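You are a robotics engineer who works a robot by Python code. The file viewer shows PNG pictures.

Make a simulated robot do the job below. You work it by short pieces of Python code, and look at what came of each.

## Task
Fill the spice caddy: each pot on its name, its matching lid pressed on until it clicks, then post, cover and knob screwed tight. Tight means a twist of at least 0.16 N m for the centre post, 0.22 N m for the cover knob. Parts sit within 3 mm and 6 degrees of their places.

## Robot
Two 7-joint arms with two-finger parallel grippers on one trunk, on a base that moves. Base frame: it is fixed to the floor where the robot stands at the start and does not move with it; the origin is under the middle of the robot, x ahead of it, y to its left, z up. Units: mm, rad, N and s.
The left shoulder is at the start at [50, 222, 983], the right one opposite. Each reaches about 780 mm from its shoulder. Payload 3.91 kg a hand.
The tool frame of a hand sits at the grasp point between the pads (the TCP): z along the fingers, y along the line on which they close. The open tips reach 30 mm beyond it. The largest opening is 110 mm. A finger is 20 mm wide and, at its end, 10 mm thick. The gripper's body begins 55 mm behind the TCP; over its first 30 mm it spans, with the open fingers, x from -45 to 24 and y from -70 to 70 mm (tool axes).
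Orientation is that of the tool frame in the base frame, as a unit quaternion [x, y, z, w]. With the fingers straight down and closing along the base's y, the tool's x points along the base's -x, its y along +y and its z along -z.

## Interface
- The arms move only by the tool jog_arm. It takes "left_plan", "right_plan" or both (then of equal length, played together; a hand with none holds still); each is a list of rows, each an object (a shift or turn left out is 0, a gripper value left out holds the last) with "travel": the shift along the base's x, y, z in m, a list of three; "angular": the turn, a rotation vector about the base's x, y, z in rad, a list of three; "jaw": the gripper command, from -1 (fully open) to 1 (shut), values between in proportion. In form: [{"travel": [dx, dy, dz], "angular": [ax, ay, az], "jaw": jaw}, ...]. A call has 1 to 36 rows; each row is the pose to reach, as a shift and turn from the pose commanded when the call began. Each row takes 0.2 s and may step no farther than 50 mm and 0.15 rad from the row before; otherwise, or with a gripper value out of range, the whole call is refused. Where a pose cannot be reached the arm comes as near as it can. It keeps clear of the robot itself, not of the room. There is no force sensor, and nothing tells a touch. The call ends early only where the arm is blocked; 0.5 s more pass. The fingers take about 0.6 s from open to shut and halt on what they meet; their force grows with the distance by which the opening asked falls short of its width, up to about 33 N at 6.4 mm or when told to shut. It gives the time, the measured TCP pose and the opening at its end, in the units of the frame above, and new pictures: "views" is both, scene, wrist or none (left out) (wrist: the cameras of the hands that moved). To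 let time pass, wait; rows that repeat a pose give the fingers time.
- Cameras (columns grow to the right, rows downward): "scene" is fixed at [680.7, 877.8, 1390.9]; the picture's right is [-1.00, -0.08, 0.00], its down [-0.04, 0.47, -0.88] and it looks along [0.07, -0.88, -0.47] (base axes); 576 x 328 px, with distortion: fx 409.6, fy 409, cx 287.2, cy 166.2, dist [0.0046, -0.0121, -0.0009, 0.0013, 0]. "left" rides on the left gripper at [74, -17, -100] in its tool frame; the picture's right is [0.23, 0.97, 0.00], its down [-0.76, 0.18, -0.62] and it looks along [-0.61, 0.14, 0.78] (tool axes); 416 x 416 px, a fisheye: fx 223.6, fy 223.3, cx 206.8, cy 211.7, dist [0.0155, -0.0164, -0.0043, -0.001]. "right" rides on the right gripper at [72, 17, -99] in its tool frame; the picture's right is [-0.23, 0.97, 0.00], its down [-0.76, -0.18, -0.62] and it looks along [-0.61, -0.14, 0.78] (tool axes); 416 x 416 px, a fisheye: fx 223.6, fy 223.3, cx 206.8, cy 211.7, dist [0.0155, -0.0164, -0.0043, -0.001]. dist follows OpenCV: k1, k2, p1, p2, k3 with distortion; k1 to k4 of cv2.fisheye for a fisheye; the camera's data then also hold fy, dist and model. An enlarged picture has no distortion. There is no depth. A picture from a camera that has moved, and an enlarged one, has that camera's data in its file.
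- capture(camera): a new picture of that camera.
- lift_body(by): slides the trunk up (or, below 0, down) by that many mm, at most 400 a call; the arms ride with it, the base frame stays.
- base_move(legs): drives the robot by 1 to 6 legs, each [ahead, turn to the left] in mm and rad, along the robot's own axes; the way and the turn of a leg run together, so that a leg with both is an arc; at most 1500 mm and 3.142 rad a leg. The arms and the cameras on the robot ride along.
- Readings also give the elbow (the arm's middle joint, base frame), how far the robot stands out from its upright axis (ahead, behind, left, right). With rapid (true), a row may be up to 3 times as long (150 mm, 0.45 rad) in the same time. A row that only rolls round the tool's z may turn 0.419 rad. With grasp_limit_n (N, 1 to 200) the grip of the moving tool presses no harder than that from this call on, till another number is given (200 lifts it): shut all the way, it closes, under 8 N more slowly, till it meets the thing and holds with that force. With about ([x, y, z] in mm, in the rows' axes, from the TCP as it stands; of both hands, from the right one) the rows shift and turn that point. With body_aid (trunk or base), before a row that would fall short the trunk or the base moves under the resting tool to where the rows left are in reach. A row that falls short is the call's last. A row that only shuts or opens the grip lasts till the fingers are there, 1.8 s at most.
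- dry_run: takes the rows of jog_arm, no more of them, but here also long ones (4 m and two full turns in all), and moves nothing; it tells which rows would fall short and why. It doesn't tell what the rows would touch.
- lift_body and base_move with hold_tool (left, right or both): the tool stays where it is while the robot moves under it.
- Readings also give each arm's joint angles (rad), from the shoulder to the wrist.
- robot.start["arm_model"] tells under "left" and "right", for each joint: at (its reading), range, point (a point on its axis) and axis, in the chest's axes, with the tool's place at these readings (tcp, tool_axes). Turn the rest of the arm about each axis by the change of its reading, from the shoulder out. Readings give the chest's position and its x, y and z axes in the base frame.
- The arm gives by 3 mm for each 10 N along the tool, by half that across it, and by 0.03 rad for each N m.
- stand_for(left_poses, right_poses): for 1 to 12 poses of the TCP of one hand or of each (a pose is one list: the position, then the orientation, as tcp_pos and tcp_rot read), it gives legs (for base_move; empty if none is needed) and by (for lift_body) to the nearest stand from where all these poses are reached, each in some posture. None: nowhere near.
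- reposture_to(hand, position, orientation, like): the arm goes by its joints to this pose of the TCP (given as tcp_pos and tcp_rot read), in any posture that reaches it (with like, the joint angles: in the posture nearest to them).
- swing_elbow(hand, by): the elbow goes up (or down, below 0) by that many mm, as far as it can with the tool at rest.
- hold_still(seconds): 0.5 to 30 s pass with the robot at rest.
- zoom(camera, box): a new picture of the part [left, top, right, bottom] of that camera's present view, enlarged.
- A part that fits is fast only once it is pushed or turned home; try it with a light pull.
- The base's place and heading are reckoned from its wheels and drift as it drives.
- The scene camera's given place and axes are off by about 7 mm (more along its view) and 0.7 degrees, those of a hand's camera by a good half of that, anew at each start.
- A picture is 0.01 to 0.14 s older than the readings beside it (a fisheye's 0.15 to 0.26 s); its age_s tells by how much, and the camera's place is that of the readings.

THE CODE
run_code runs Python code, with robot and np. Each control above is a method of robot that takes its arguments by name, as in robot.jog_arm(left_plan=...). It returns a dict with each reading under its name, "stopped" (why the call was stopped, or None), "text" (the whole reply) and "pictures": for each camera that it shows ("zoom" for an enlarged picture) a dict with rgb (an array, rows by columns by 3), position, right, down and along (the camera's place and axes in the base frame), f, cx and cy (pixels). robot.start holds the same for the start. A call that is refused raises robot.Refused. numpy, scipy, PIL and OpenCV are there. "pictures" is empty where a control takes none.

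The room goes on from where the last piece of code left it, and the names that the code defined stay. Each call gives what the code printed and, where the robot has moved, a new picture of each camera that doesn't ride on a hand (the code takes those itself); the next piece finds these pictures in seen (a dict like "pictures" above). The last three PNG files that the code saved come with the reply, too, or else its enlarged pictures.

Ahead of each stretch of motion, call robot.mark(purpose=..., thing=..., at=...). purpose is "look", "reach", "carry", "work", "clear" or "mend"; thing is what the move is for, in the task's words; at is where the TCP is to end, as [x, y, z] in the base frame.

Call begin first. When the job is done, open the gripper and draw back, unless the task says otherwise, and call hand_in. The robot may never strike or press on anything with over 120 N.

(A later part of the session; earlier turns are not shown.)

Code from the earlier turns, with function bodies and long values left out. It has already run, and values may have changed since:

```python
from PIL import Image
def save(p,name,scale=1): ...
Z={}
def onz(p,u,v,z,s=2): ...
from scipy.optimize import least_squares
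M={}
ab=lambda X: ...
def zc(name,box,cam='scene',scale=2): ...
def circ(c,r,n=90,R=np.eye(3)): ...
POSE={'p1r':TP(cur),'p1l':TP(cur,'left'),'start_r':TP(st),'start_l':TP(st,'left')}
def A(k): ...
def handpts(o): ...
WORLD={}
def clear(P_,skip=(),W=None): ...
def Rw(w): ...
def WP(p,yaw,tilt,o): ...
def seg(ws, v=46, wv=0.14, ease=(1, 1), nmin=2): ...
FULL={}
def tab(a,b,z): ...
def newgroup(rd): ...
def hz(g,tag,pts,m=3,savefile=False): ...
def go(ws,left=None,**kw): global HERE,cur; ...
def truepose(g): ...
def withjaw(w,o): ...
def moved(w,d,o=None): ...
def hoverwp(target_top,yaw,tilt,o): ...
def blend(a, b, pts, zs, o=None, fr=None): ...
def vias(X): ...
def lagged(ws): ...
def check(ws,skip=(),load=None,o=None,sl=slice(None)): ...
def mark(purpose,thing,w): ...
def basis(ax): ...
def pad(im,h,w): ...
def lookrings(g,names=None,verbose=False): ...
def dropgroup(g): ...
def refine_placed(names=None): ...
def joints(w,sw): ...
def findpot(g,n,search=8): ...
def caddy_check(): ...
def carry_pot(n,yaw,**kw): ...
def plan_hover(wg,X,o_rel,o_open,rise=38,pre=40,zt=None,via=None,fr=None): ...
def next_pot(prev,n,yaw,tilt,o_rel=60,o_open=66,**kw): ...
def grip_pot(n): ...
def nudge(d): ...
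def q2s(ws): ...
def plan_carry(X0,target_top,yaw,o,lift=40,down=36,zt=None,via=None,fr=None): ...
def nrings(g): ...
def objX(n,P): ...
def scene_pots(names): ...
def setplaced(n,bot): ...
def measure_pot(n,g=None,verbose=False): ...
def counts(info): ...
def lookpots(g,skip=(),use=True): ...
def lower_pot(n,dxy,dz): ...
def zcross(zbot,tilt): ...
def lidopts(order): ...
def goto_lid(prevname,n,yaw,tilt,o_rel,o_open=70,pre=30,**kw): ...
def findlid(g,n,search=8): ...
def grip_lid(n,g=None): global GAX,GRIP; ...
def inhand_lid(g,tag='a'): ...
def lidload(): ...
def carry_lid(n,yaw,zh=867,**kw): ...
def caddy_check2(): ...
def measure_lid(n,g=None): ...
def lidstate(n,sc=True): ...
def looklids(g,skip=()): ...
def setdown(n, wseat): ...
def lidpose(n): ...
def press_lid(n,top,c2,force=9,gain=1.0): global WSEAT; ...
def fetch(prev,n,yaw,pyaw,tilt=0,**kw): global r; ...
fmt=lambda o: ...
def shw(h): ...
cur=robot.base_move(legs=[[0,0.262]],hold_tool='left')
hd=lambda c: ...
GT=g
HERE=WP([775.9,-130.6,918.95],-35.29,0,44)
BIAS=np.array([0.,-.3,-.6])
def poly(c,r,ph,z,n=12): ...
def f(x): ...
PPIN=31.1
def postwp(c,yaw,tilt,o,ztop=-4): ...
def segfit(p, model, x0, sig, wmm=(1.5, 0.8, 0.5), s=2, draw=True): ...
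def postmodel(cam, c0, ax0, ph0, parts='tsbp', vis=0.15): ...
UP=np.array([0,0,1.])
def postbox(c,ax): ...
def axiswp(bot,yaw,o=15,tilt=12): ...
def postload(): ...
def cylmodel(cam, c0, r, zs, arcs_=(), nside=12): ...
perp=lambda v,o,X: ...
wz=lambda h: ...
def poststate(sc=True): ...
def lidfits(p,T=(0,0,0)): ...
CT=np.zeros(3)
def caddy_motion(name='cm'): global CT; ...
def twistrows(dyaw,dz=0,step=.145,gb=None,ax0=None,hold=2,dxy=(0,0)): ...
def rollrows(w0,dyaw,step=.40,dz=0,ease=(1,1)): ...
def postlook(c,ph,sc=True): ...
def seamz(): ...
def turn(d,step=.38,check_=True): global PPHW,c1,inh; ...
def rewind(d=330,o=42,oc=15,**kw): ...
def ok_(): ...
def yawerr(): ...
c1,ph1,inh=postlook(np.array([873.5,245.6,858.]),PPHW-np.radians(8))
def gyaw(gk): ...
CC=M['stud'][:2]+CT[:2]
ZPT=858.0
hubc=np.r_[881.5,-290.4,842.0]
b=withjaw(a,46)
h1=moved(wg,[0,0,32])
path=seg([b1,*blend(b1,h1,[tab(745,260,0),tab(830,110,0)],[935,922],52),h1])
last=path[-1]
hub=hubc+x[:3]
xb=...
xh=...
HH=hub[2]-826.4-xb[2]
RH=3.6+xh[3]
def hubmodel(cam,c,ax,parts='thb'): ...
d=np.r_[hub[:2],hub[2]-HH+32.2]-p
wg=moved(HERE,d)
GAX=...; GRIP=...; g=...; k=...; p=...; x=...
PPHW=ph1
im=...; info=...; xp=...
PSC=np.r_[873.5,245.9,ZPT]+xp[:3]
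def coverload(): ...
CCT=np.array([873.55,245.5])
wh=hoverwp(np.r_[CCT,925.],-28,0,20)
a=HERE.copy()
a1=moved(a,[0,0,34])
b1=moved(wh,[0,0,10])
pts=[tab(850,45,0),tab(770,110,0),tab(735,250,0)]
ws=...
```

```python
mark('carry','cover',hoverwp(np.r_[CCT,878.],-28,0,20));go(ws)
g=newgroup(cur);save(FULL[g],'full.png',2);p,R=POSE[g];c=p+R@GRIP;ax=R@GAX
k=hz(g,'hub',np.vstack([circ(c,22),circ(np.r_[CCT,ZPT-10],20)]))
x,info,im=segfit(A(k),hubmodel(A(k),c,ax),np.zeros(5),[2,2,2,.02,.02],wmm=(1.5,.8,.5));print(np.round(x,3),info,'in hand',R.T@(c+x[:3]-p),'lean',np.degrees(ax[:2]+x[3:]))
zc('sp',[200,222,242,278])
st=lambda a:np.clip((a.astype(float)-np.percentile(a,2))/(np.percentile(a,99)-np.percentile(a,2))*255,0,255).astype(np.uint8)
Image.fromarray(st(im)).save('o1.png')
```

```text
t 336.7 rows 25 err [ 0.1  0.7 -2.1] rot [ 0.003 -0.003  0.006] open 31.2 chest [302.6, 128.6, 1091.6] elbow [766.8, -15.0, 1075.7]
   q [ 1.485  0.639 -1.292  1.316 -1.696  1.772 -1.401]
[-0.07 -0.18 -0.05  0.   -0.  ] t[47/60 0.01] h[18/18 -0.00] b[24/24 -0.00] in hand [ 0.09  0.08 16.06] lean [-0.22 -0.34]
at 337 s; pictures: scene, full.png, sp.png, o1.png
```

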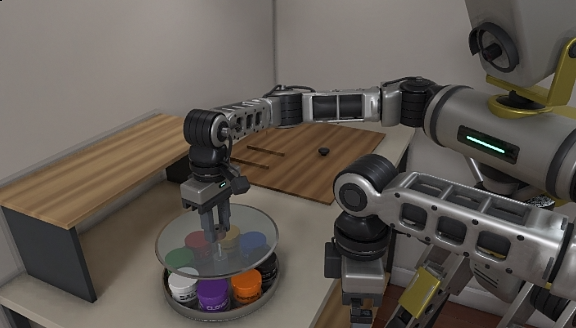

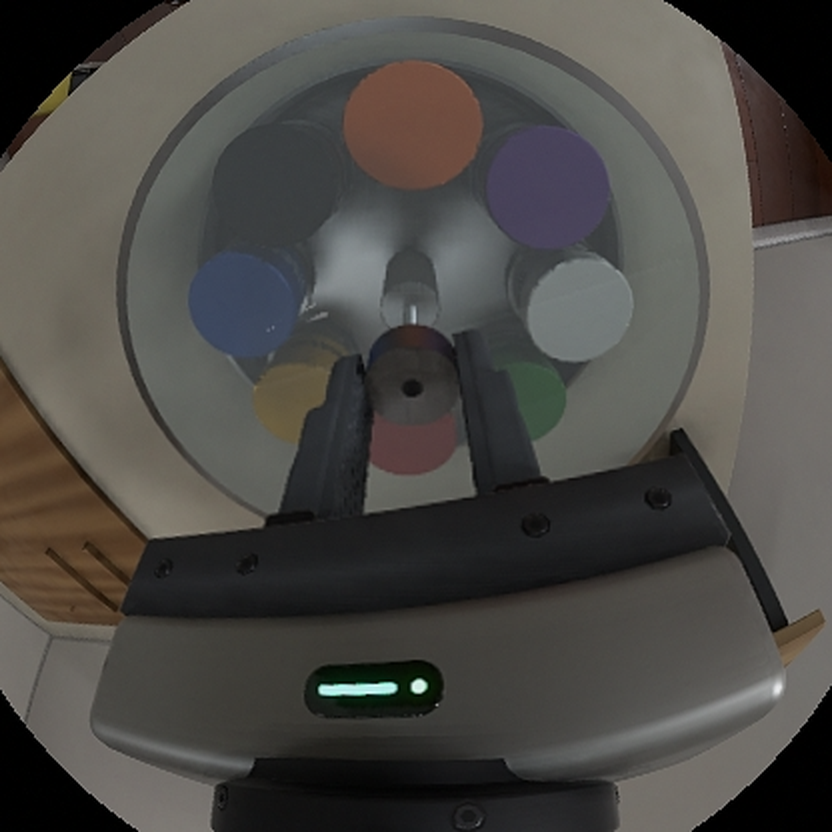

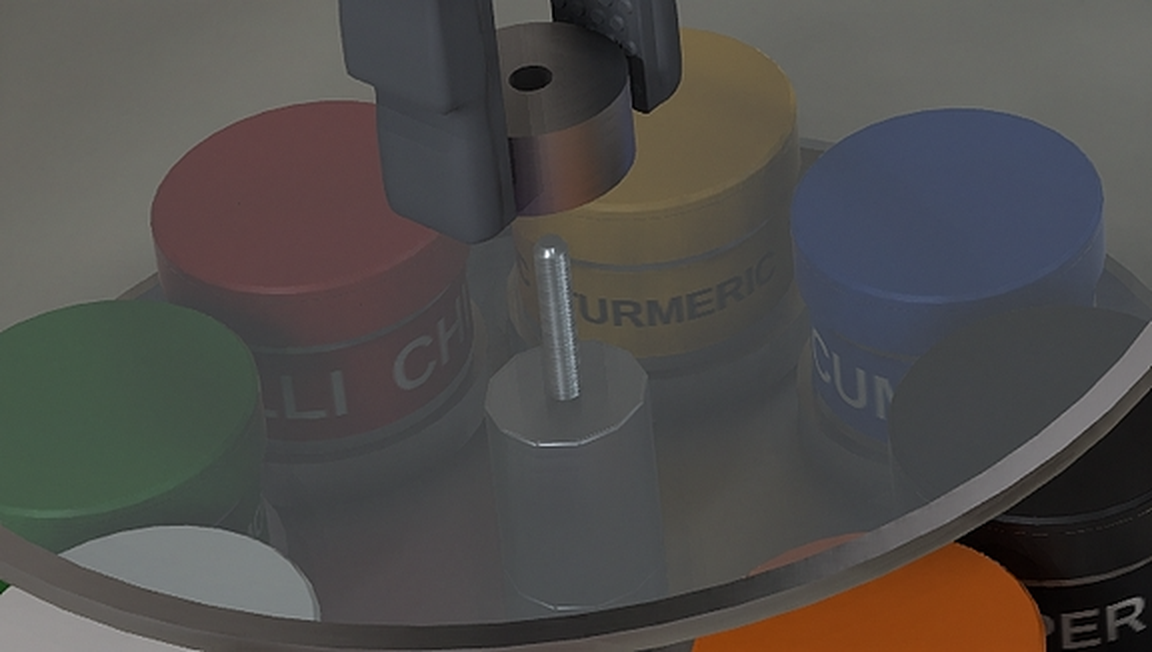

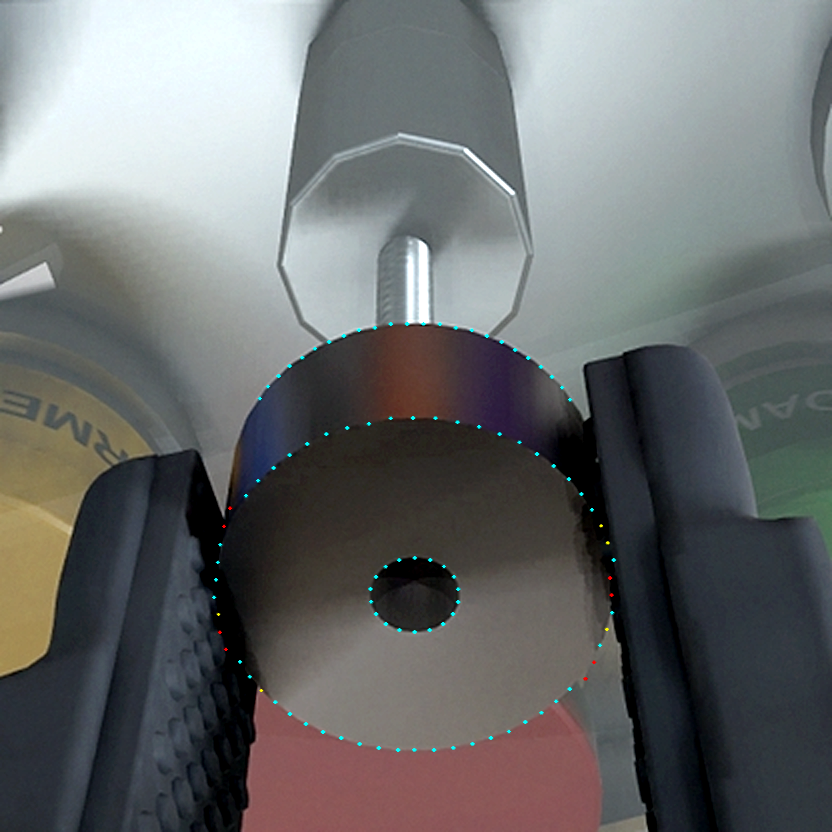

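```python
GRIP=R.T@(c+x[:3]-p)
def align_cover(g):
    looklids(g);p,R=truepose(g);c=p+R@GRIP;ax=R@GAX;k=g+'hub'
    x,info,im=segfit(A(k),hubmodel(A(k),c,ax),np.zeros(5),[2,2,2,1e-5,1e-5],wmm=(1.,.6,.5));hubh=c+x[:3];print('hand: hub',hubh,info)
    pt=np.r_[CCT,ZPT];x,info,im1=segfit(A(k),postmodel(A(k),pt,UP,PPHW,'t'),np.zeros(6),[2,2,1e-4,1e-5,1e-5,.03],wmm=(1.5,.8,.5));posth=pt+x[:3];print('hand: post top',posth,info)
    x,info,_=segfit(A(k),cylmodel(A(k),posth,2.9,(ZPT+2,ZPT+10),[(ZPT,2.9,'near',60)]),np.zeros(4),[1,1,1e-4,.2],wmm=(.7,.4));print('hand: pin foot',x,info)
    x,info,im2=segfit(A('sp'),hubmodel(A('sp'),hubh,ax),np.zeros(5),[2,1e-4,2,1e-5,1e-5],wmm=(1.5,.8,.5));hubs=hubh+x[:3];print('scene: hub',hubs,info)
    x,info,im3=segfit(A('sp'),postmodel(A('sp'),PSC,UP,PPHW,'tsp'),np.zeros(6),[2,1e-4,2,1e-5,1e-5,.02],wmm=(.8,.5,.4));posts=PSC+x[:3];print('scene: post',posts,info)
    oh=A(k)['position'];os_=A('sp')['position']
    # unknown: hub and post top in the world; the hub is known in the hand, the post in the scene
    f=lambda q:np.r_[perp(q[:3]+q[6:9]-hubh,oh,hubh)/.1,(q[:3]+q[6:9]-hubh)/.4,perp(q[3:6]+q[6:9]-posth,oh,posth)/.15,perp(q[:3]-hubs,os_,hubs)/.15,perp(q[3:6]-posts,os_,posts)/.15,(q[3:6]-pt)/1.5,q[6:9]/.8]
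    so=least_squares(f,np.r_[hubh,pt,0,0,0]);rel=so.x[:3]-so.x[3:6];print('hand only',hubh-posth,'scene only',hubs-posts,'joint',rel,'cost',round(so.cost,2),'lean',np.degrees(ax[:2]),'true-cmd',p-HERE[:3])
    Image.fromarray(np.hstack([np.maximum(im,im1),pad(np.maximum(im2,im3)[:,160:992],832,832)])).save('o1.png');return rel
REL=align_cover(g)
```

```text
group [-0.1524  0.0397  0.5364 -0.0004  0.0002 -0.0001] res [0.46 0.77 0.07 0.18 0.17 0.11 0.37]
lids paprika[32, 36][ 0.5  -0.57 -0.49] pepper[36, 25][-0.   -0.21 -0.68] cumin[21, 36][-0.15 -0.35 -0.47] cloves[27, 31][-0.19  0.06  0.12] salt[35, 38][-0.01  0.07  0.18] cardamom[21, 22][ 0.69  0.14 -0.66]
hand: hub [873.44 246.41 924.56] t[47/60 0.00] h[18/18 -0.02] b[24/24 -0.00]
hand: post top [873.64 245.39 858.  ] topN[16/16 -0.00] topF[4/32 0.01]
hand: pin foot [-0.22 -0.35 -0.   -0.2 ] sideA[12/12 0.02] sideB[12/12 0.00] arc0[10/16 0.03]
scene: hub [873.44 246.41 923.71] t[30/60 -0.01] h[15/18 -0.05] b[14/24 0.04]
scene: post [873.34 245.9  858.05] topN[8/24 0.10] seam[10/24 0.01] topF[19/24 0.01] pin[9/24 0.02]
hand only [-0.19  1.01 66.56] scene only [ 0.11  0.51 65.66] joint [ 0.01  0.84 65.95] cost 0.38 lean [-0.23 -0.28] true-cmd [-0.05  0.77 -0.97]
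at 337 s; pictures: o1.png
```

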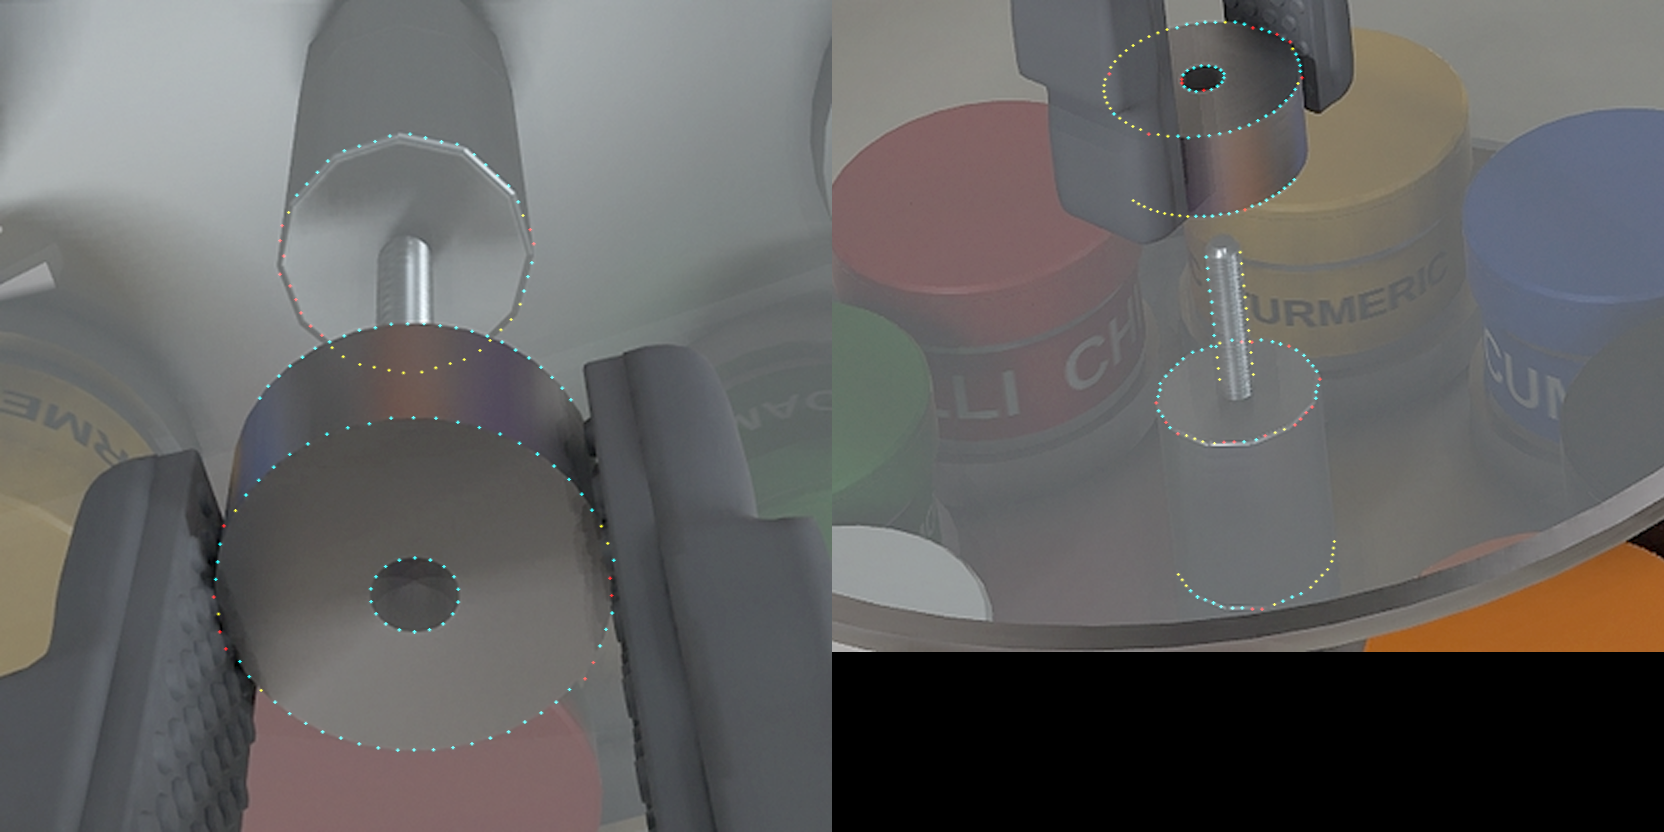

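```python
W2=moved(HERE,[-.05,-1.0,-REL[2]]);wz=lambda h:moved(W2,[0,0,h])   # h: hub top above the post's shoulder
e0=cur['right_tcp_pos'][2]-HERE[2]
go([wz(61),wz(55),wz(50),wz(45),wz(45)])
if cur['right_tcp_pos'][2]-HERE[2]-e0<2.6:
    go([wz(39),wz(31),wz(24),wz(20),wz(18.5),wz(18.5),wz(18.5)])
g=newgroup(cur);p,R=POSE[g];c=p+R@GRIP
k=hz(g,'hub',np.vstack([circ(c,22),circ(np.r_[CCT,ZPT-10],20)]));zc('sp',[200,232,242,288])
REL=align_cover(g);zc('cm',[150,205,298,328])
```

```text
t 338.0 rows 5 err [-0.1 -0.4 -1.9] rot [ 0.006 -0.001  0.006] open 31.2 chest [302.5, 128.6, 1091.6] elbow [768.3, -21.4, 1063.6]
   q [ 1.447  0.651 -1.304  1.33  -1.714  1.731 -1.401]
t 339.5 rows 7 err [-0.5 -0.8 -0.9] rot [ 0.008 -0.002  0.006] open 31.2 chest [302.4, 128.8, 1091.6] elbow [767.4, -23.6, 1052.4]
   q [ 1.403  0.654 -1.316  1.333 -1.735  1.681 -1.403]
group [ 0.2866 -0.0078  0.699  -0.0001  0.0003  0.0005] res [0.13 0.15 0.08 0.09]
lids paprika[23, 34][ 0.55 -0.66 -0.38] pepper[23, 29][ 0.02 -0.27 -0.77] cumin[19, 36][-0.12 -0.36 -0.55] cloves[30, 27][-0.2  -0.08  0.3 ] salt[34, 28][ 0.11 -0.04 -0.01]
hand: hub [873.43 244.16 877.83] t[47/60 -0.01] h[9/18 -0.01] b[24/24 0.01]
hand: post top [874.27 245.65 858.  ] topN[6/16 -0.01] topF[3/32 0.02]
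hand: pin foot [0. 0. 0. 0.] sideA[0/12 0.00] sideB[0/12 0.00] arc0[0/16 0.00]
scene: hub [873.29 244.16 877.29] t[28/60 -0.04] h[7/18 -0.08] b[14/24 0.03]
scene: post [873.51 245.9  858.09] topN[12/24 -0.02] seam[9/24 0.04] topF[1/24 0.13] pin[1/24 0.15]
hand only [-0.84 -1.48 19.83] scene only [-0.21 -1.74 19.2 ] joint [-0.38 -1.76 19.11] cost 0.96 lean [-0.17 -0.56] true-cmd [-0.06 -0.48 -0.  ]
at 340 s; pictures: scene, sp.png, o1.png, cm.png
```

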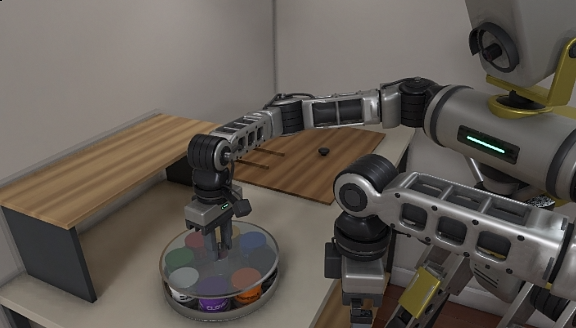

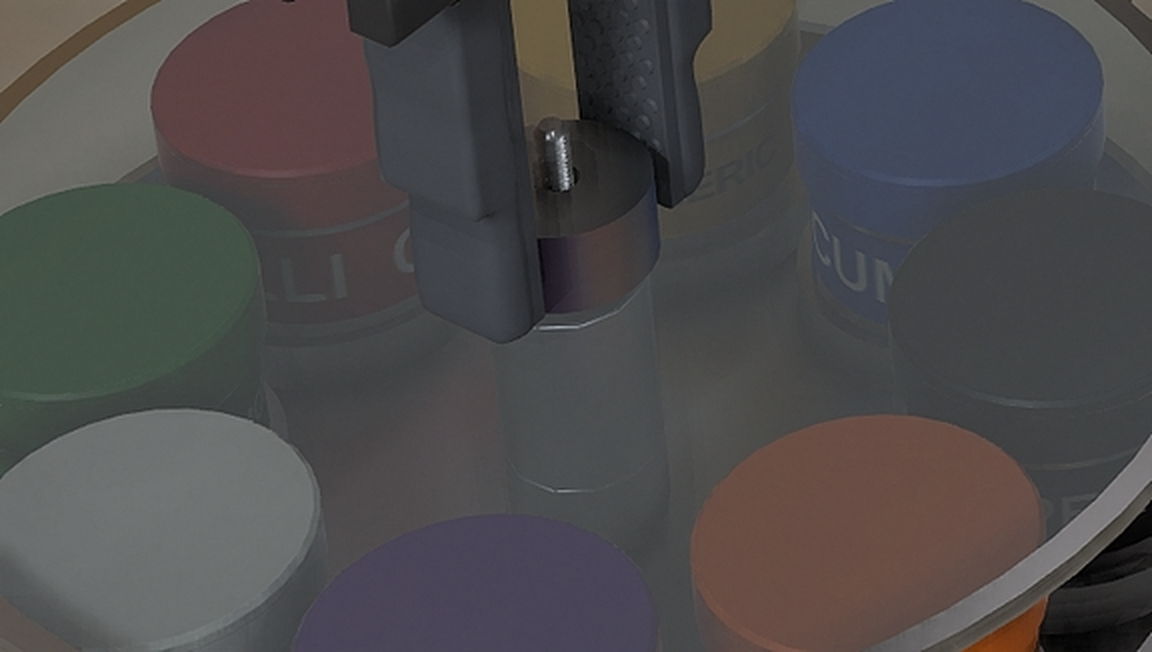

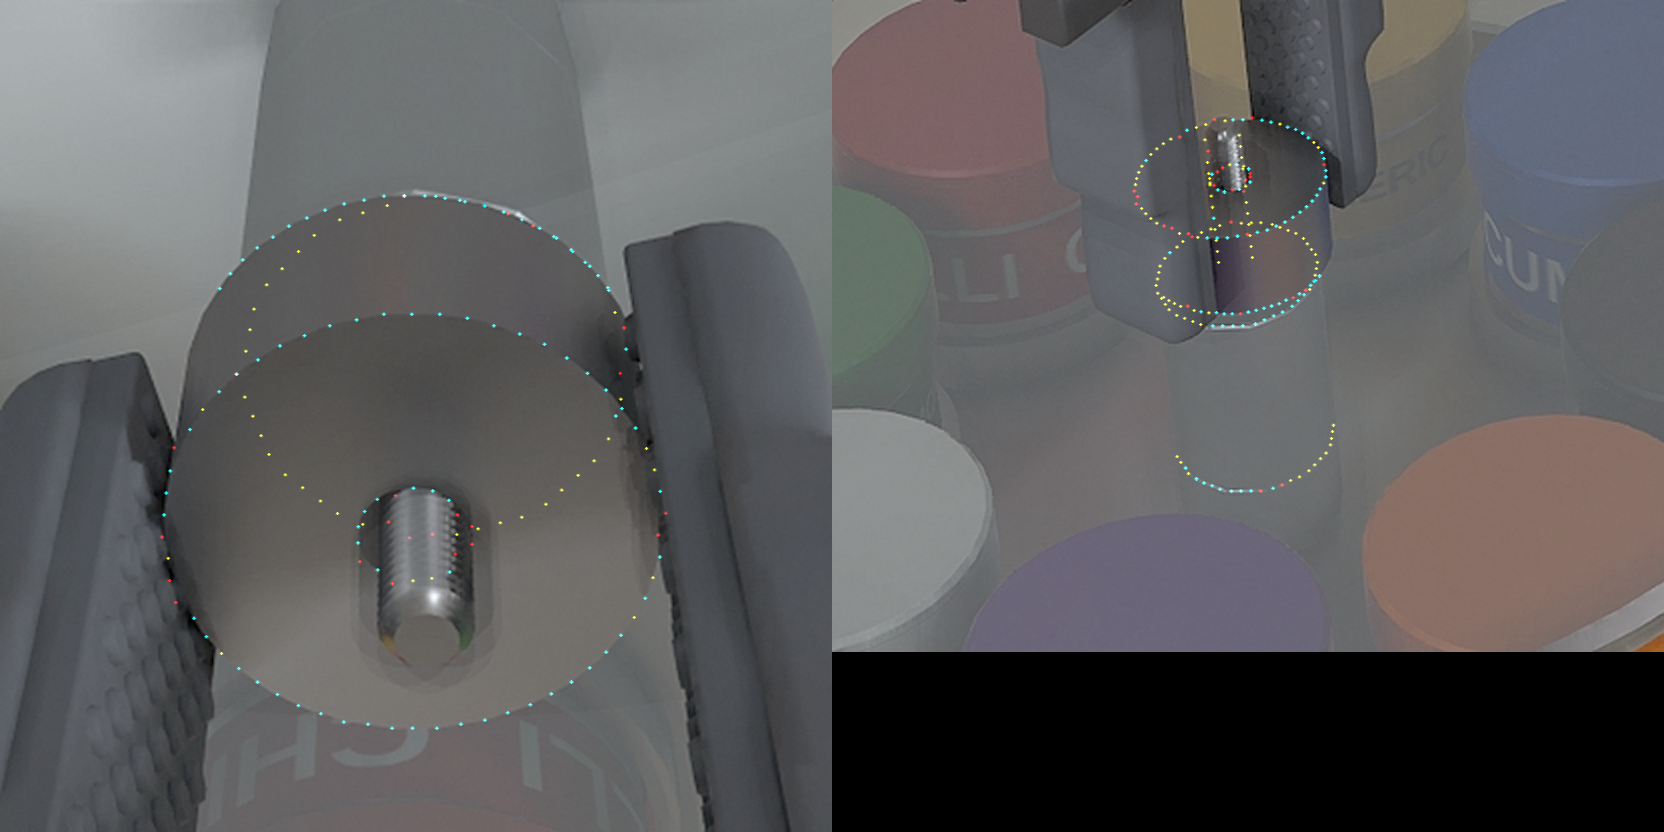

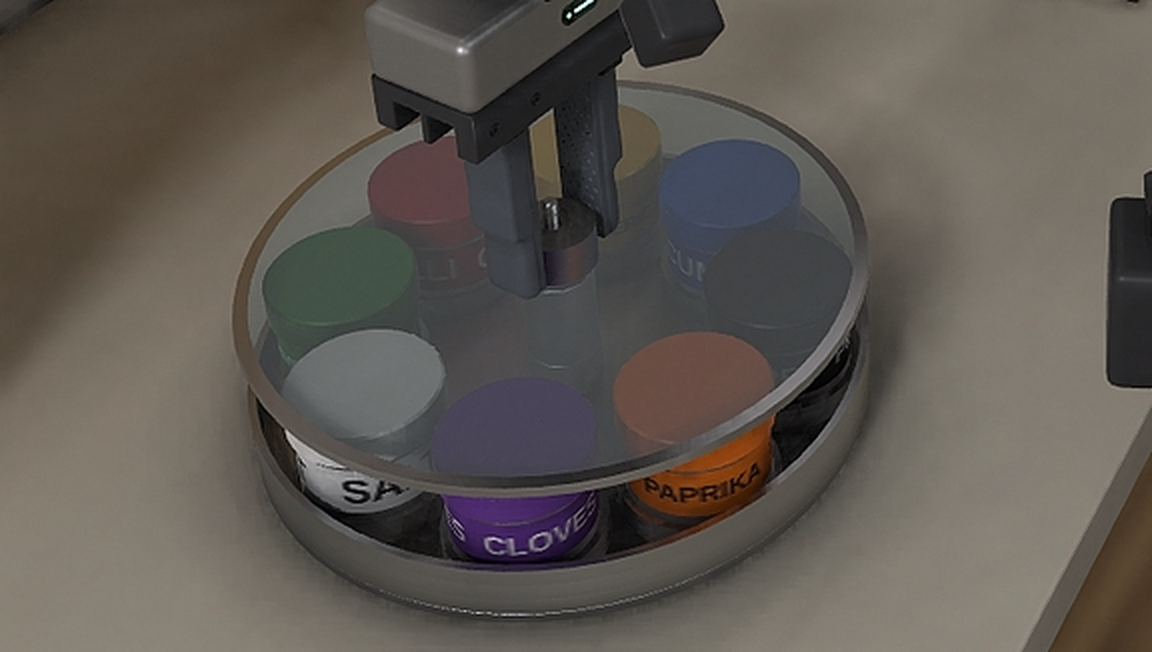

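```python
w=moved(HERE,[.25,1.35,-.4]);go([w,w,w])
g=newgroup(cur);p,R=POSE[g];c=p+R@GRIP
k=hz(g,'hub',np.vstack([circ(c,22),circ(np.r_[CCT,ZPT-10],20)]));zc('sp',[200,232,242,288])
REL=align_cover(g)
kk=GT+'knob'
for z in(831,832,833):
    Q=np.array([onz(A(kk),u,v,z) for u,v in[(207,390),(330,335),(535,425),(587,560),(470,597),(270,515)]]);cq=Q.mean(0)
    print(z,cq,np.round(np.linalg.norm(Q-cq,axis=1),1),np.round(np.degrees(np.arctan2(*(Q-cq)[:,1::-1].T))%60,0))
print(M['knob'])
zc('skn',[312,140,336,164])
```

```text
t 340.2 rows 3 err [-0.6 -2.1 -0.6] rot [ 0.004 -0.001  0.006] open 31.2 chest [302.2, 128.6, 1091.6] elbow [769.0, -25.0, 1051.9]
   q [ 1.403  0.653 -1.318  1.33  -1.735  1.682 -1.403]
group [ 0.193   0.6369  0.6227 -0.0002  0.0001  0.0003] res [0.15 0.14 0.1  0.08 0.11]
lids turmeric[20, 20][-0.39  0.68  0.57] paprika[21, 36][ 0.57 -0.6  -0.44] pepper[29, 24][ 0.04 -0.28 -0.72] cumin[19, 35][-0.07 -0.1  -0.02] cloves[30, 29][-0.18 -0.07  0.22] salt[31, 31][ 0.13 -0.03  0.01]
hand: hub [873.42 244.36 877.94] t[51/60 -0.01] h[10/18 -0.01] b[24/24 0.01]
hand: post top [874.4  245.72 858.  ] topN[6/16 -0.01] topF[6/32 0.04]
hand: pin foot [0. 0. 0. 0.] sideA[0/12 0.00] sideB[0/12 0.00] arc0[0/16 0.00]
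scene: hub [873.3  244.36 877.37] t[28/60 -0.04] h[7/18 -0.10] b[14/24 0.05]
scene: post [873.48 245.9  858.06] topN[12/24 -0.05] seam[9/24 0.08] topF[1/24 -0.03] pin[1/24 0.09]
hand only [-0.98 -1.37 19.94] scene only [-0.18 -1.54 19.31] joint [-0.37 -1.73 19.06] cost 1.81 lean [-0.22 -0.27] true-cmd [-0.31 -1.57  0.49]
831 [ 669.16 -326.58  831.  ] [17.7 17.8 18.  18.1 17.4 17.7] [ 4.  5.  2. 60.  6.  0.]
832 [ 669.43 -325.26  832.  ] [17.6 17.7 17.9 18.  17.3 17.6] [ 4.  5.  2. 60.  6.  0.]
833 [ 669.69 -323.94  833.  ] [17.5 17.6 17.8 17.9 17.2 17.5] [ 4.  5.  2. 60.  6.  0.]
[ 669.57 -324.78  831.67]
at 340 s; pictures: scene, sp.png, o1.png, skn.png
```

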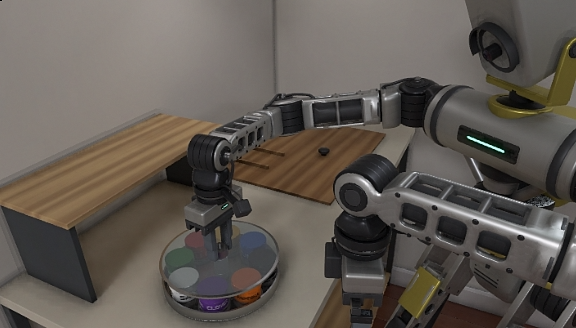

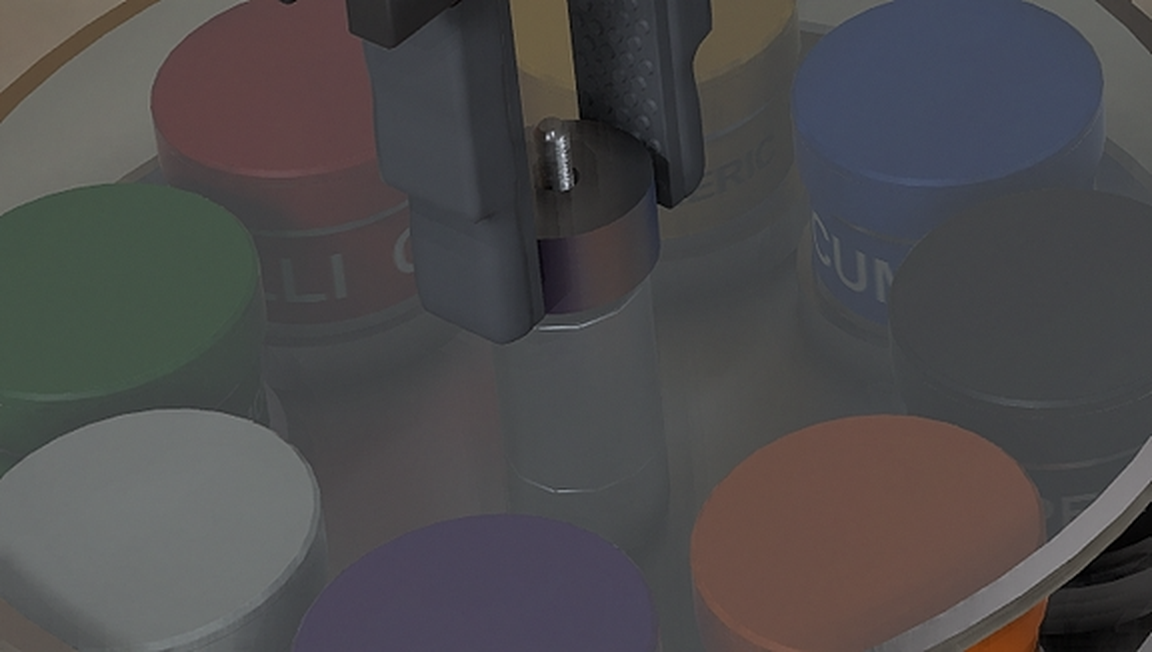

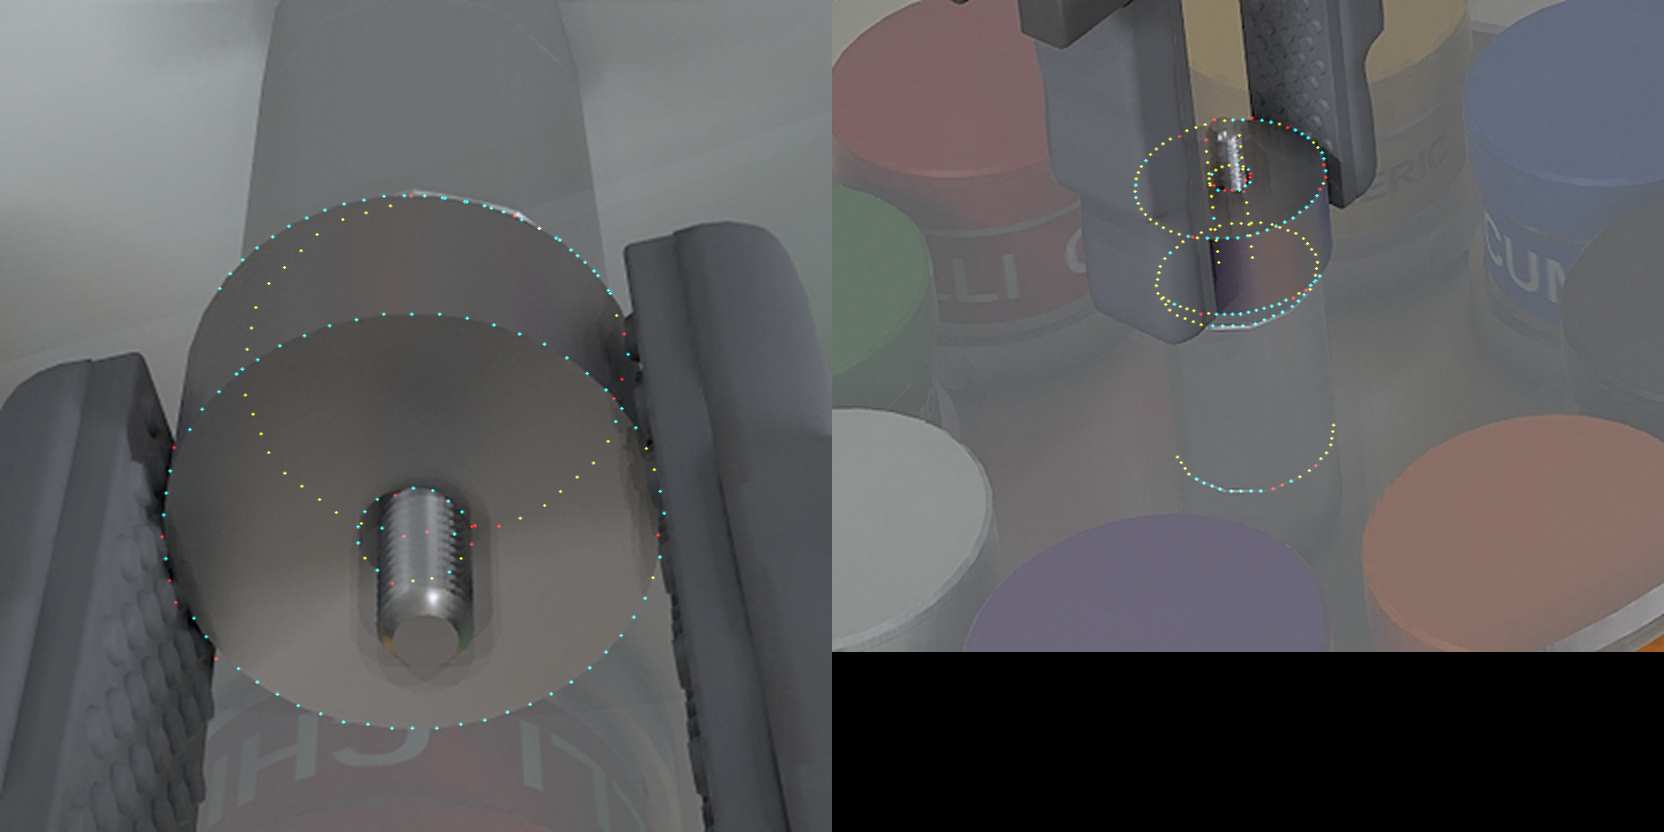

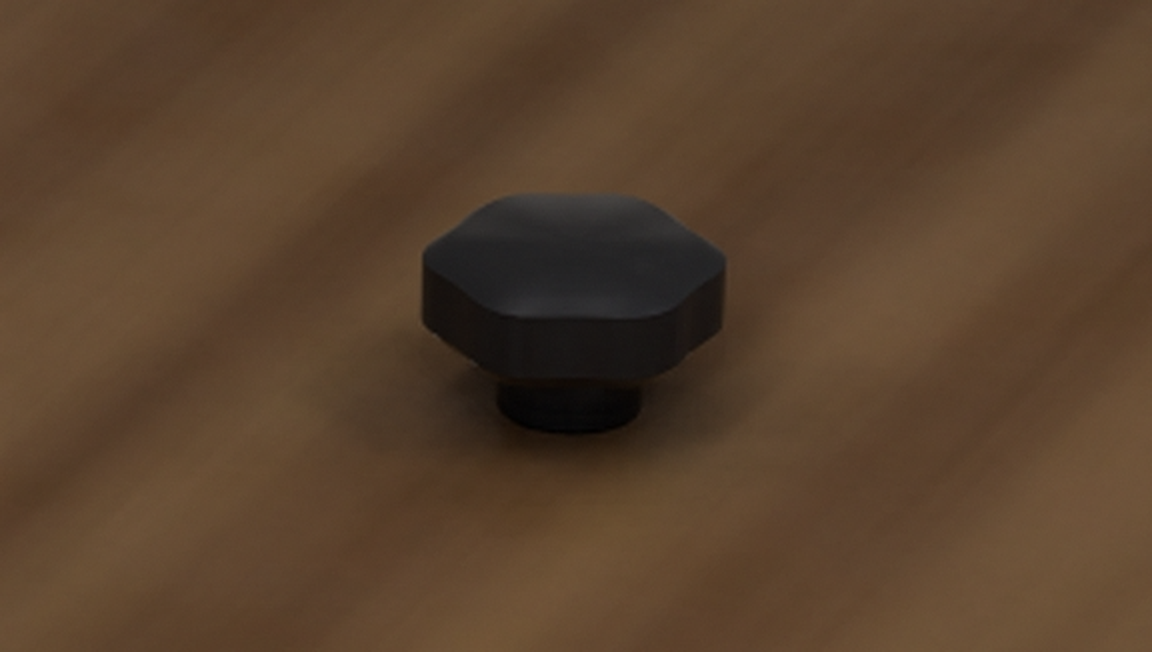

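```python
ZHT=877.2
WORLD['cover']=(CCT.copy(),118,861.3);WORLD['hub']=(CCT.copy(),16,ZHT)
KC=np.array([669.5,-325.0,831.8]);KPH=np.radians(3);KR=[16.55,1.25,0.]
def knobmodel(cam,c,ph,ax=UP,parts='t',shape=False):
    B_=basis(ax);v=B_.T@(cam['position']-c);a0=np.arctan2(v[1],v[0])
    def m(x):
        k_=np.array(KR)+(x[4:7] if shape else 0);X=[];T_=[];tag=[]
        P_=lambda a,d:c+x[:3]-B_[:,2]*d+(k_[0]+k_[1]*np.cos(6*(a-ph-x[3]))+k_[2]*np.cos(12*(a-ph-x[3])))*(B_[:,0]*np.cos(a)+B_[:,1]*np.sin(a))
        def add(a,d,t_): X.append(P_(a,d));T_.append((P_(a+1e-3,d)-P_(a,d))/.017);tag.append(t_)
        if 't' in parts:
            for a in np.radians(np.arange(-180,180,4)): add(a0+a,0,'topN' if abs(a)<1.2 else 'topF')
        if 'u' in parts:
            for a in np.radians(np.arange(-64,65,4)): add(a0+a,KT+(x[7] if shape else 0),'under')
        if 's' in parts:
            for a in a0+np.radians(np.arange(-60,61,8)): e=B_[:,0]*np.cos(a)+B_[:,1]*np.sin(a);X.append(c+x[:3]-B_[:,2]*KH+8.45*e);T_.append(np.cross(B_[:,2],e));tag.append('stem')
        return np.array(X),np.array(T_),np.zeros(len(X)),tag
    return m
KT=8.1;KH=21.4
wg=WP(np.r_[KC[:2],849.]-BIAS,-57,0,54)
b=withjaw(moved(HERE,[0,-.8,.6]),46);b1=moved(b,[0,0,40]);h1=moved(wg,[0,0,30])
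path=seg([b1,*blend(b1,h1,[tab(735,280,0)],[940],54),h1]);last=path[-1]
ws=[b,moved(b,[0,0,14]),b1]+[withjaw(w,54) for w in path[:-1]+[path[-2]*.12+last*.88,last,last,last]]
print([(round(float(c[0])),c[1]) for c in [clear(handpts(w[5])@Rw(w).T+w[:3],('caddy',)) for w in ws]])
if check(ws+[wg],skip=('caddy',)):
    mark('clear','cover',b1);go(ws[:1]);mark('reach','cover knob',wg);go(ws[1:])
    g=newgroup(cur);save(FULL[g],'full.png',2);k=hz(g,'knob',np.vstack([circ(KC,25),circ(KC-[0,0,22],22)]))
    x,info,im=segfit(A(k),knobmodel(A(k),KC,KPH,parts='tu',shape=True),np.zeros(8),[3,3,.5,.1,.5,.5,.3,1],wmm=(2.5,1.2,.6,.5));print(np.round(x,3),info);Image.fromarray(im).save('o1.png')
    zc('cm',[150,205,298,328])
```

```text
[(3, 'cover'), (7, 'hub'), (25, 'pin'), (17, 'pin'), (22, 'pin'), (47, 'cover'), (48, 'cover'), (60, 'cover'), (94, 'cover'), (106, 'shelf'), (103, 'shelf'), (101, 'shelf'), (114, 'shelf'), (101, 'knob'), (61, 'knob'), (32, 'knob'), (23, 'knob'), (20, 'knob'), (20, 'knob'), (20, 'knob'), (20, 'knob')]
rows 22 clear (2.5, 'cover', 0) reach 290..487
every row is in reach
t 341.0 rows 1 err [-0.2 -0.5 -0.4] rot [ 0.004 -0.001  0.006] open 46.7 chest [302.4, 128.5, 1091.6] elbow [768.8, -23.7, 1056.1]
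   q [ 1.403  0.653 -1.319  1.332 -1.737  1.682 -1.403]
t 345.1 rows 20 err [-1.2 -1.4 -2.7] rot [-0.002 -0.004  0.009] open 54.5 chest [303.8, 128.5, 1093.5] elbow [383.9, -309.7, 1129.6]
   q [ 1.41   2.532 -1.66   1.957 -1.517  1.349 -2.14 ]
[-1.21 -1.58  0.03 -0.02  0.16 -0.41  0.01 -0.28] topF[51/55 -0.00] topN[35/35 0.00] under[31/33 -0.00]
at 345 s; pictures: scene, full.png, o1.png, cm.png
```

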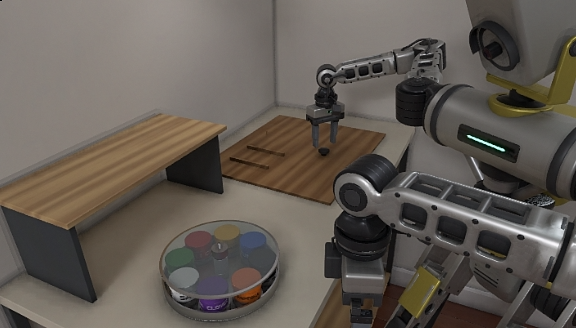

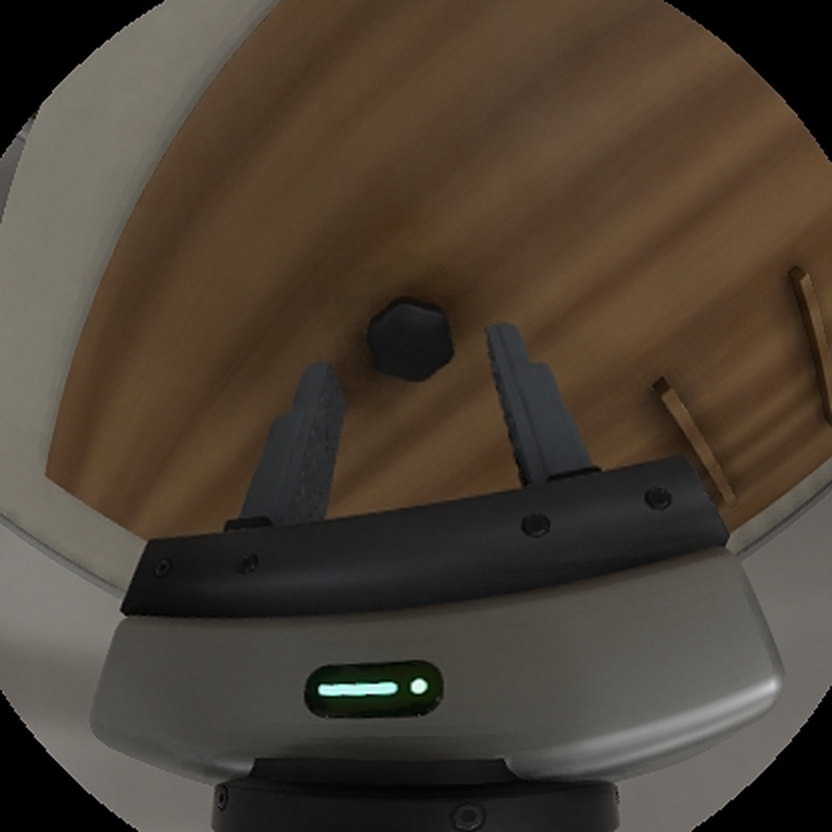

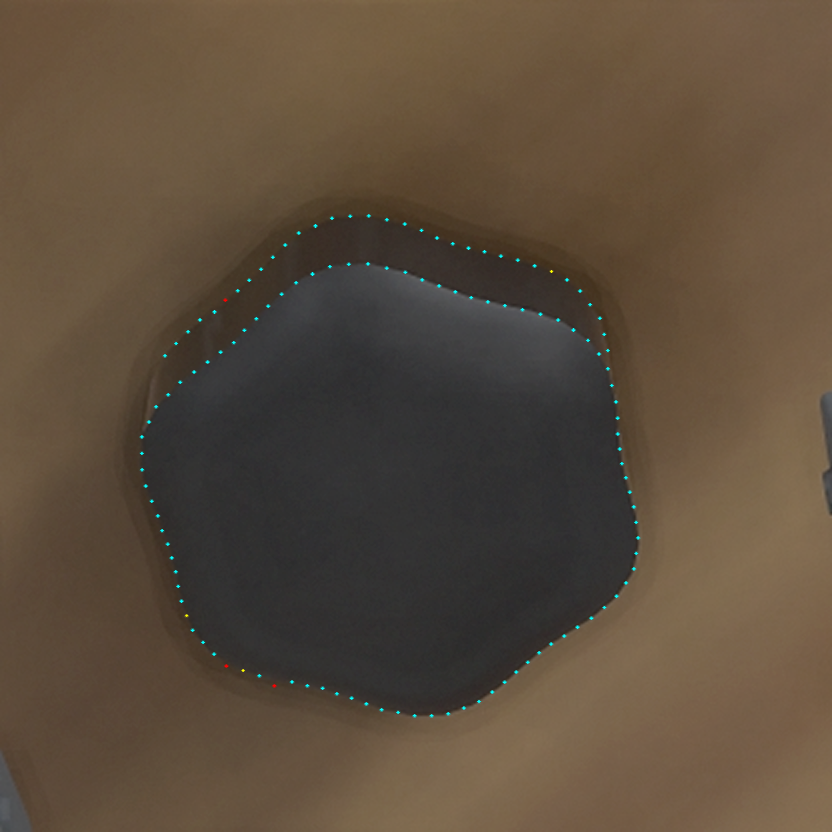

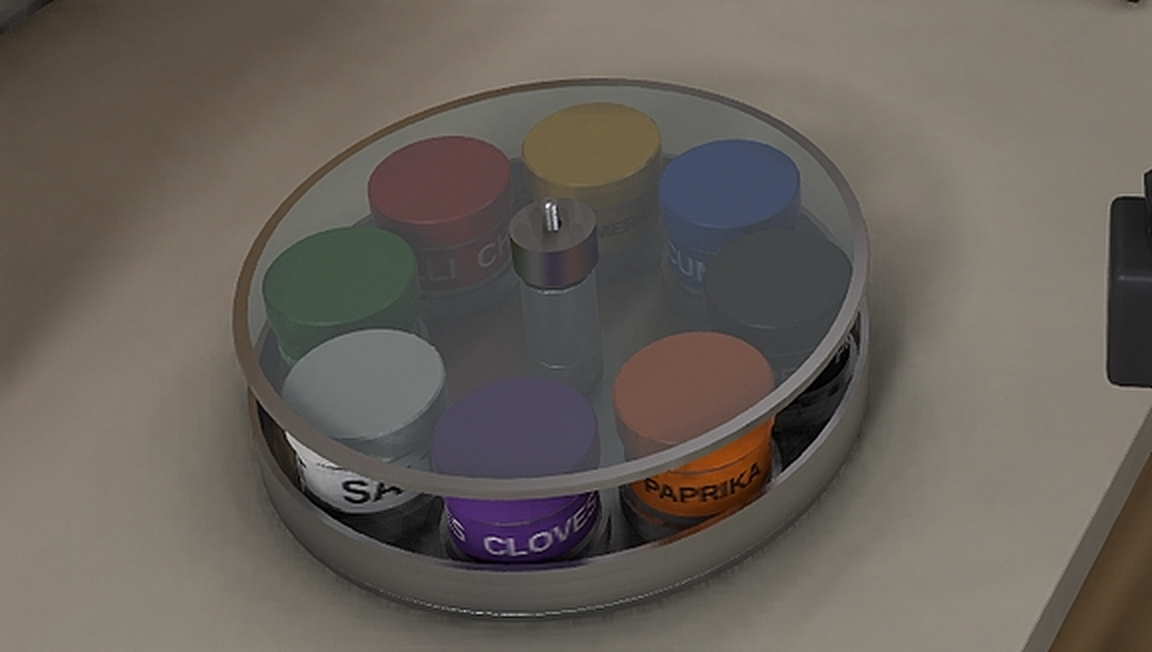

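```python
KR=list(np.array(KR)+x[4:7]);KT+=x[7];KC1=KC+x[:3];KPH1=KPH+x[3]
zc('sk0',[208,232,236,260])
p,R=POSE[g];d=np.r_[KC1[:2],849.2]-p;wg=moved(HERE,d);print(d)
go([moved(wg,[0,0,h]) for h in(22,10,2.5,0)])
if cur['right_tcp_pos'][2]-HERE[2]<3:
    go([withjaw(HERE,20)]);g=newgroup(cur);p,R=POSE[g];k=hz(g,'knob',np.vstack([circ(KC1,25),circ(KC1-[0,0,22],22)]))
    x,info,im=segfit(A(k),knobmodel(A(k),KC1,KPH1,parts='tu'),np.zeros(4),[3,3,2,.1],wmm=(2.5,1.2,.6,.5))
    GRIP=R.T@(KC1+x[:3]-p);GAX=R.T@UP;KPT=KPH1+x[3]-np.arctan2(-R[1,0],-R[0,0]);print(x,info,GRIP,GAX,np.degrees(KPT)%60);Image.fromarray(im).save('o1.png')
```

```text
[ -0.44  -0.12 -28.67]
t 346.2 rows 4 err [ 0.1 -0.8 -0.1] rot [-0.002 -0.004  0.009] open 54.5 chest [303.8, 128.5, 1093.5] elbow [393.7, -312.4, 1121.6]
   q [ 1.428  2.512 -1.754  1.948 -1.562  1.278 -2.126]
t 346.7 rows 1 err [ 0.2 -0.8 -0.3] rot [-0.002 -0.004  0.009] open 34.8 chest [303.8, 128.4, 1093.5] elbow [393.7, -312.4, 1121.6]
   q [ 1.428  2.512 -1.756  1.948 -1.562  1.276 -2.126]
[ 1.28  0.85  0.87 -0.01] topF[23/55 -0.00] topN[34/35 -0.02] under[23/33 0.03] [-0.84  0.39 17.51] [-0.  0. -1.] 57.926819902311905
at 347 s; pictures: scene, sk0.png, o1.png
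```

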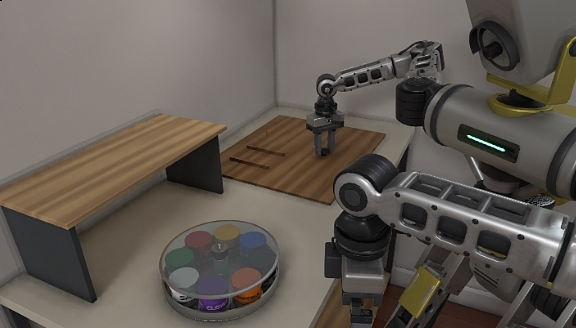

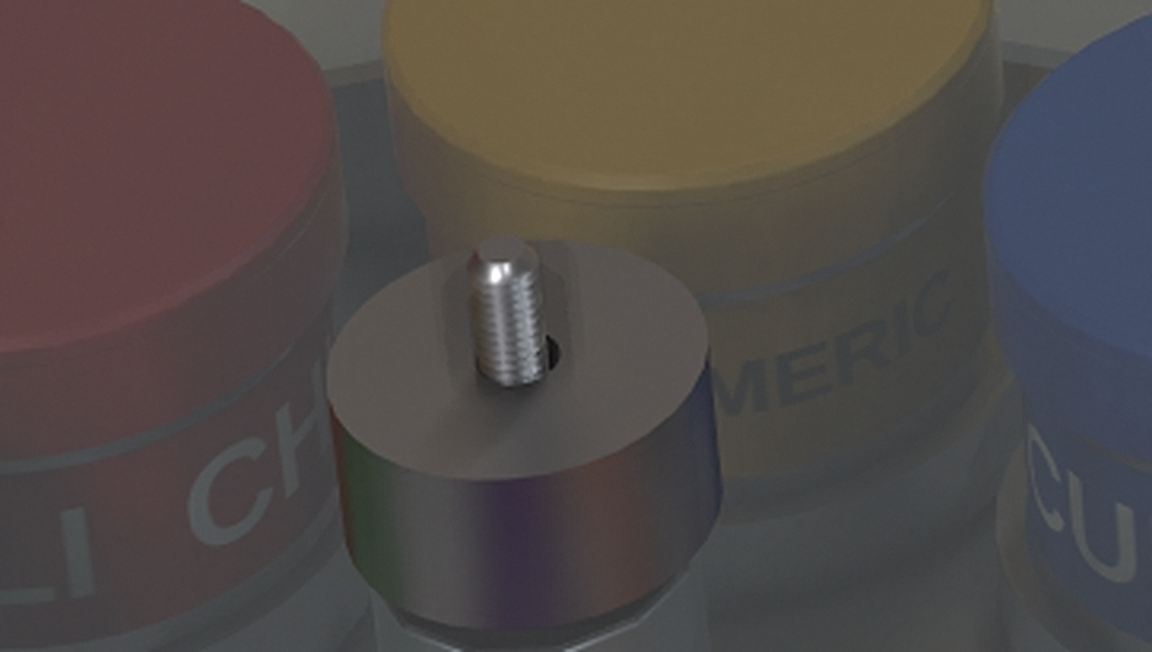

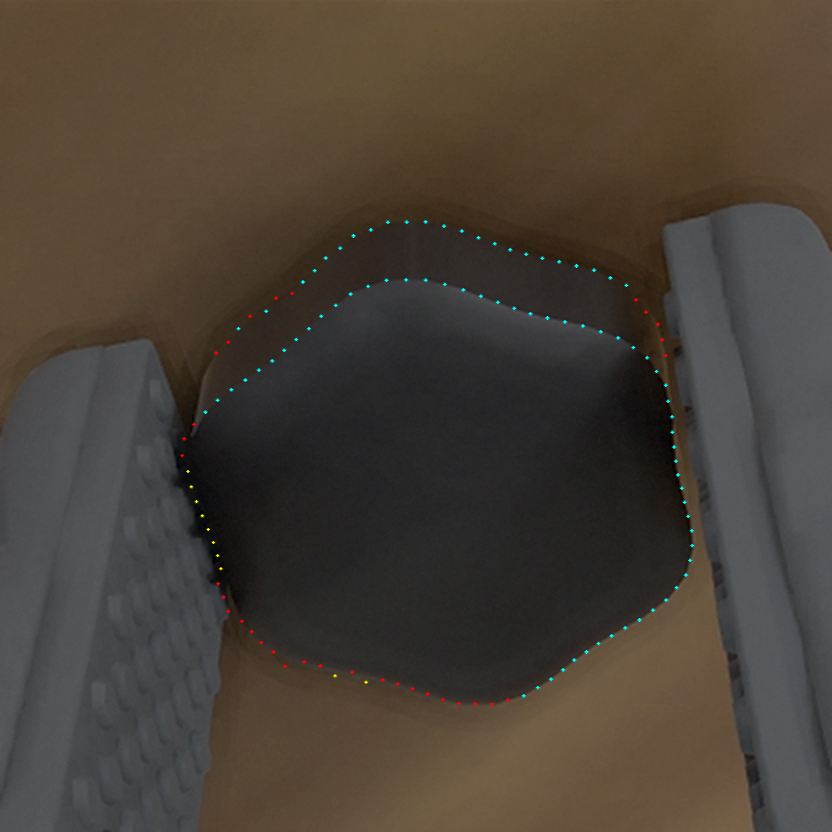

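```python
def knobfull(cam,c,ph,ax,parts='tu'):
    B0=basis(ax)
    def m(x): return knobmodel(cam,c,ph,(lambda a:a/np.linalg.norm(a))(ax+B0[:,0]*x[4]+B0[:,1]*x[5]),parts)(x[:4])
    return m
g=newgroup(cur);p,R=POSE[g];k=hz(g,'knob',np.vstack([circ(KC1,25),circ(KC1-[0,0,22],22)]));print(FULL[g].get('age_s'))
c=p+R@GRIP
x,info,im=segfit(A(k),knobmodel(A(k),c,KPT+HERE[3],parts='tu'),np.zeros(4),[3,3,3,.1],wmm=(1.2,.8,.6,.5));print(x,info,R.T@(c+x[:3]-p))
x2,info,im2=segfit(A(k),knobfull(A(k),c,KPT+HERE[3],UP),np.zeros(6),[3,3,3,.1,.1,.1],wmm=(1.2,.8,.6,.5));print(x2,np.degrees(x2[3:]),info,R.T@(c+x2[:3]-p))
Image.fromarray(np.hstack([im,im2])).save('o1.png');zc('skn',[306,132,342,168])
```

```text
0.185
[-0.   -0.    0.03  0.01] topF[25/55 0.01] topN[33/35 -0.00] under[23/33 0.01] [-0.83  0.39 17.48]
[ 0.24 -0.36 -0.83  0.02 -0.02 -0.02] [ 1.01 -1.32 -0.91] topF[46/55 0.01] topN[34/35 -0.01] under[28/33 0.00] [-1.26  0.39 18.34]
at 347 s; pictures: o1.png, skn.png
```

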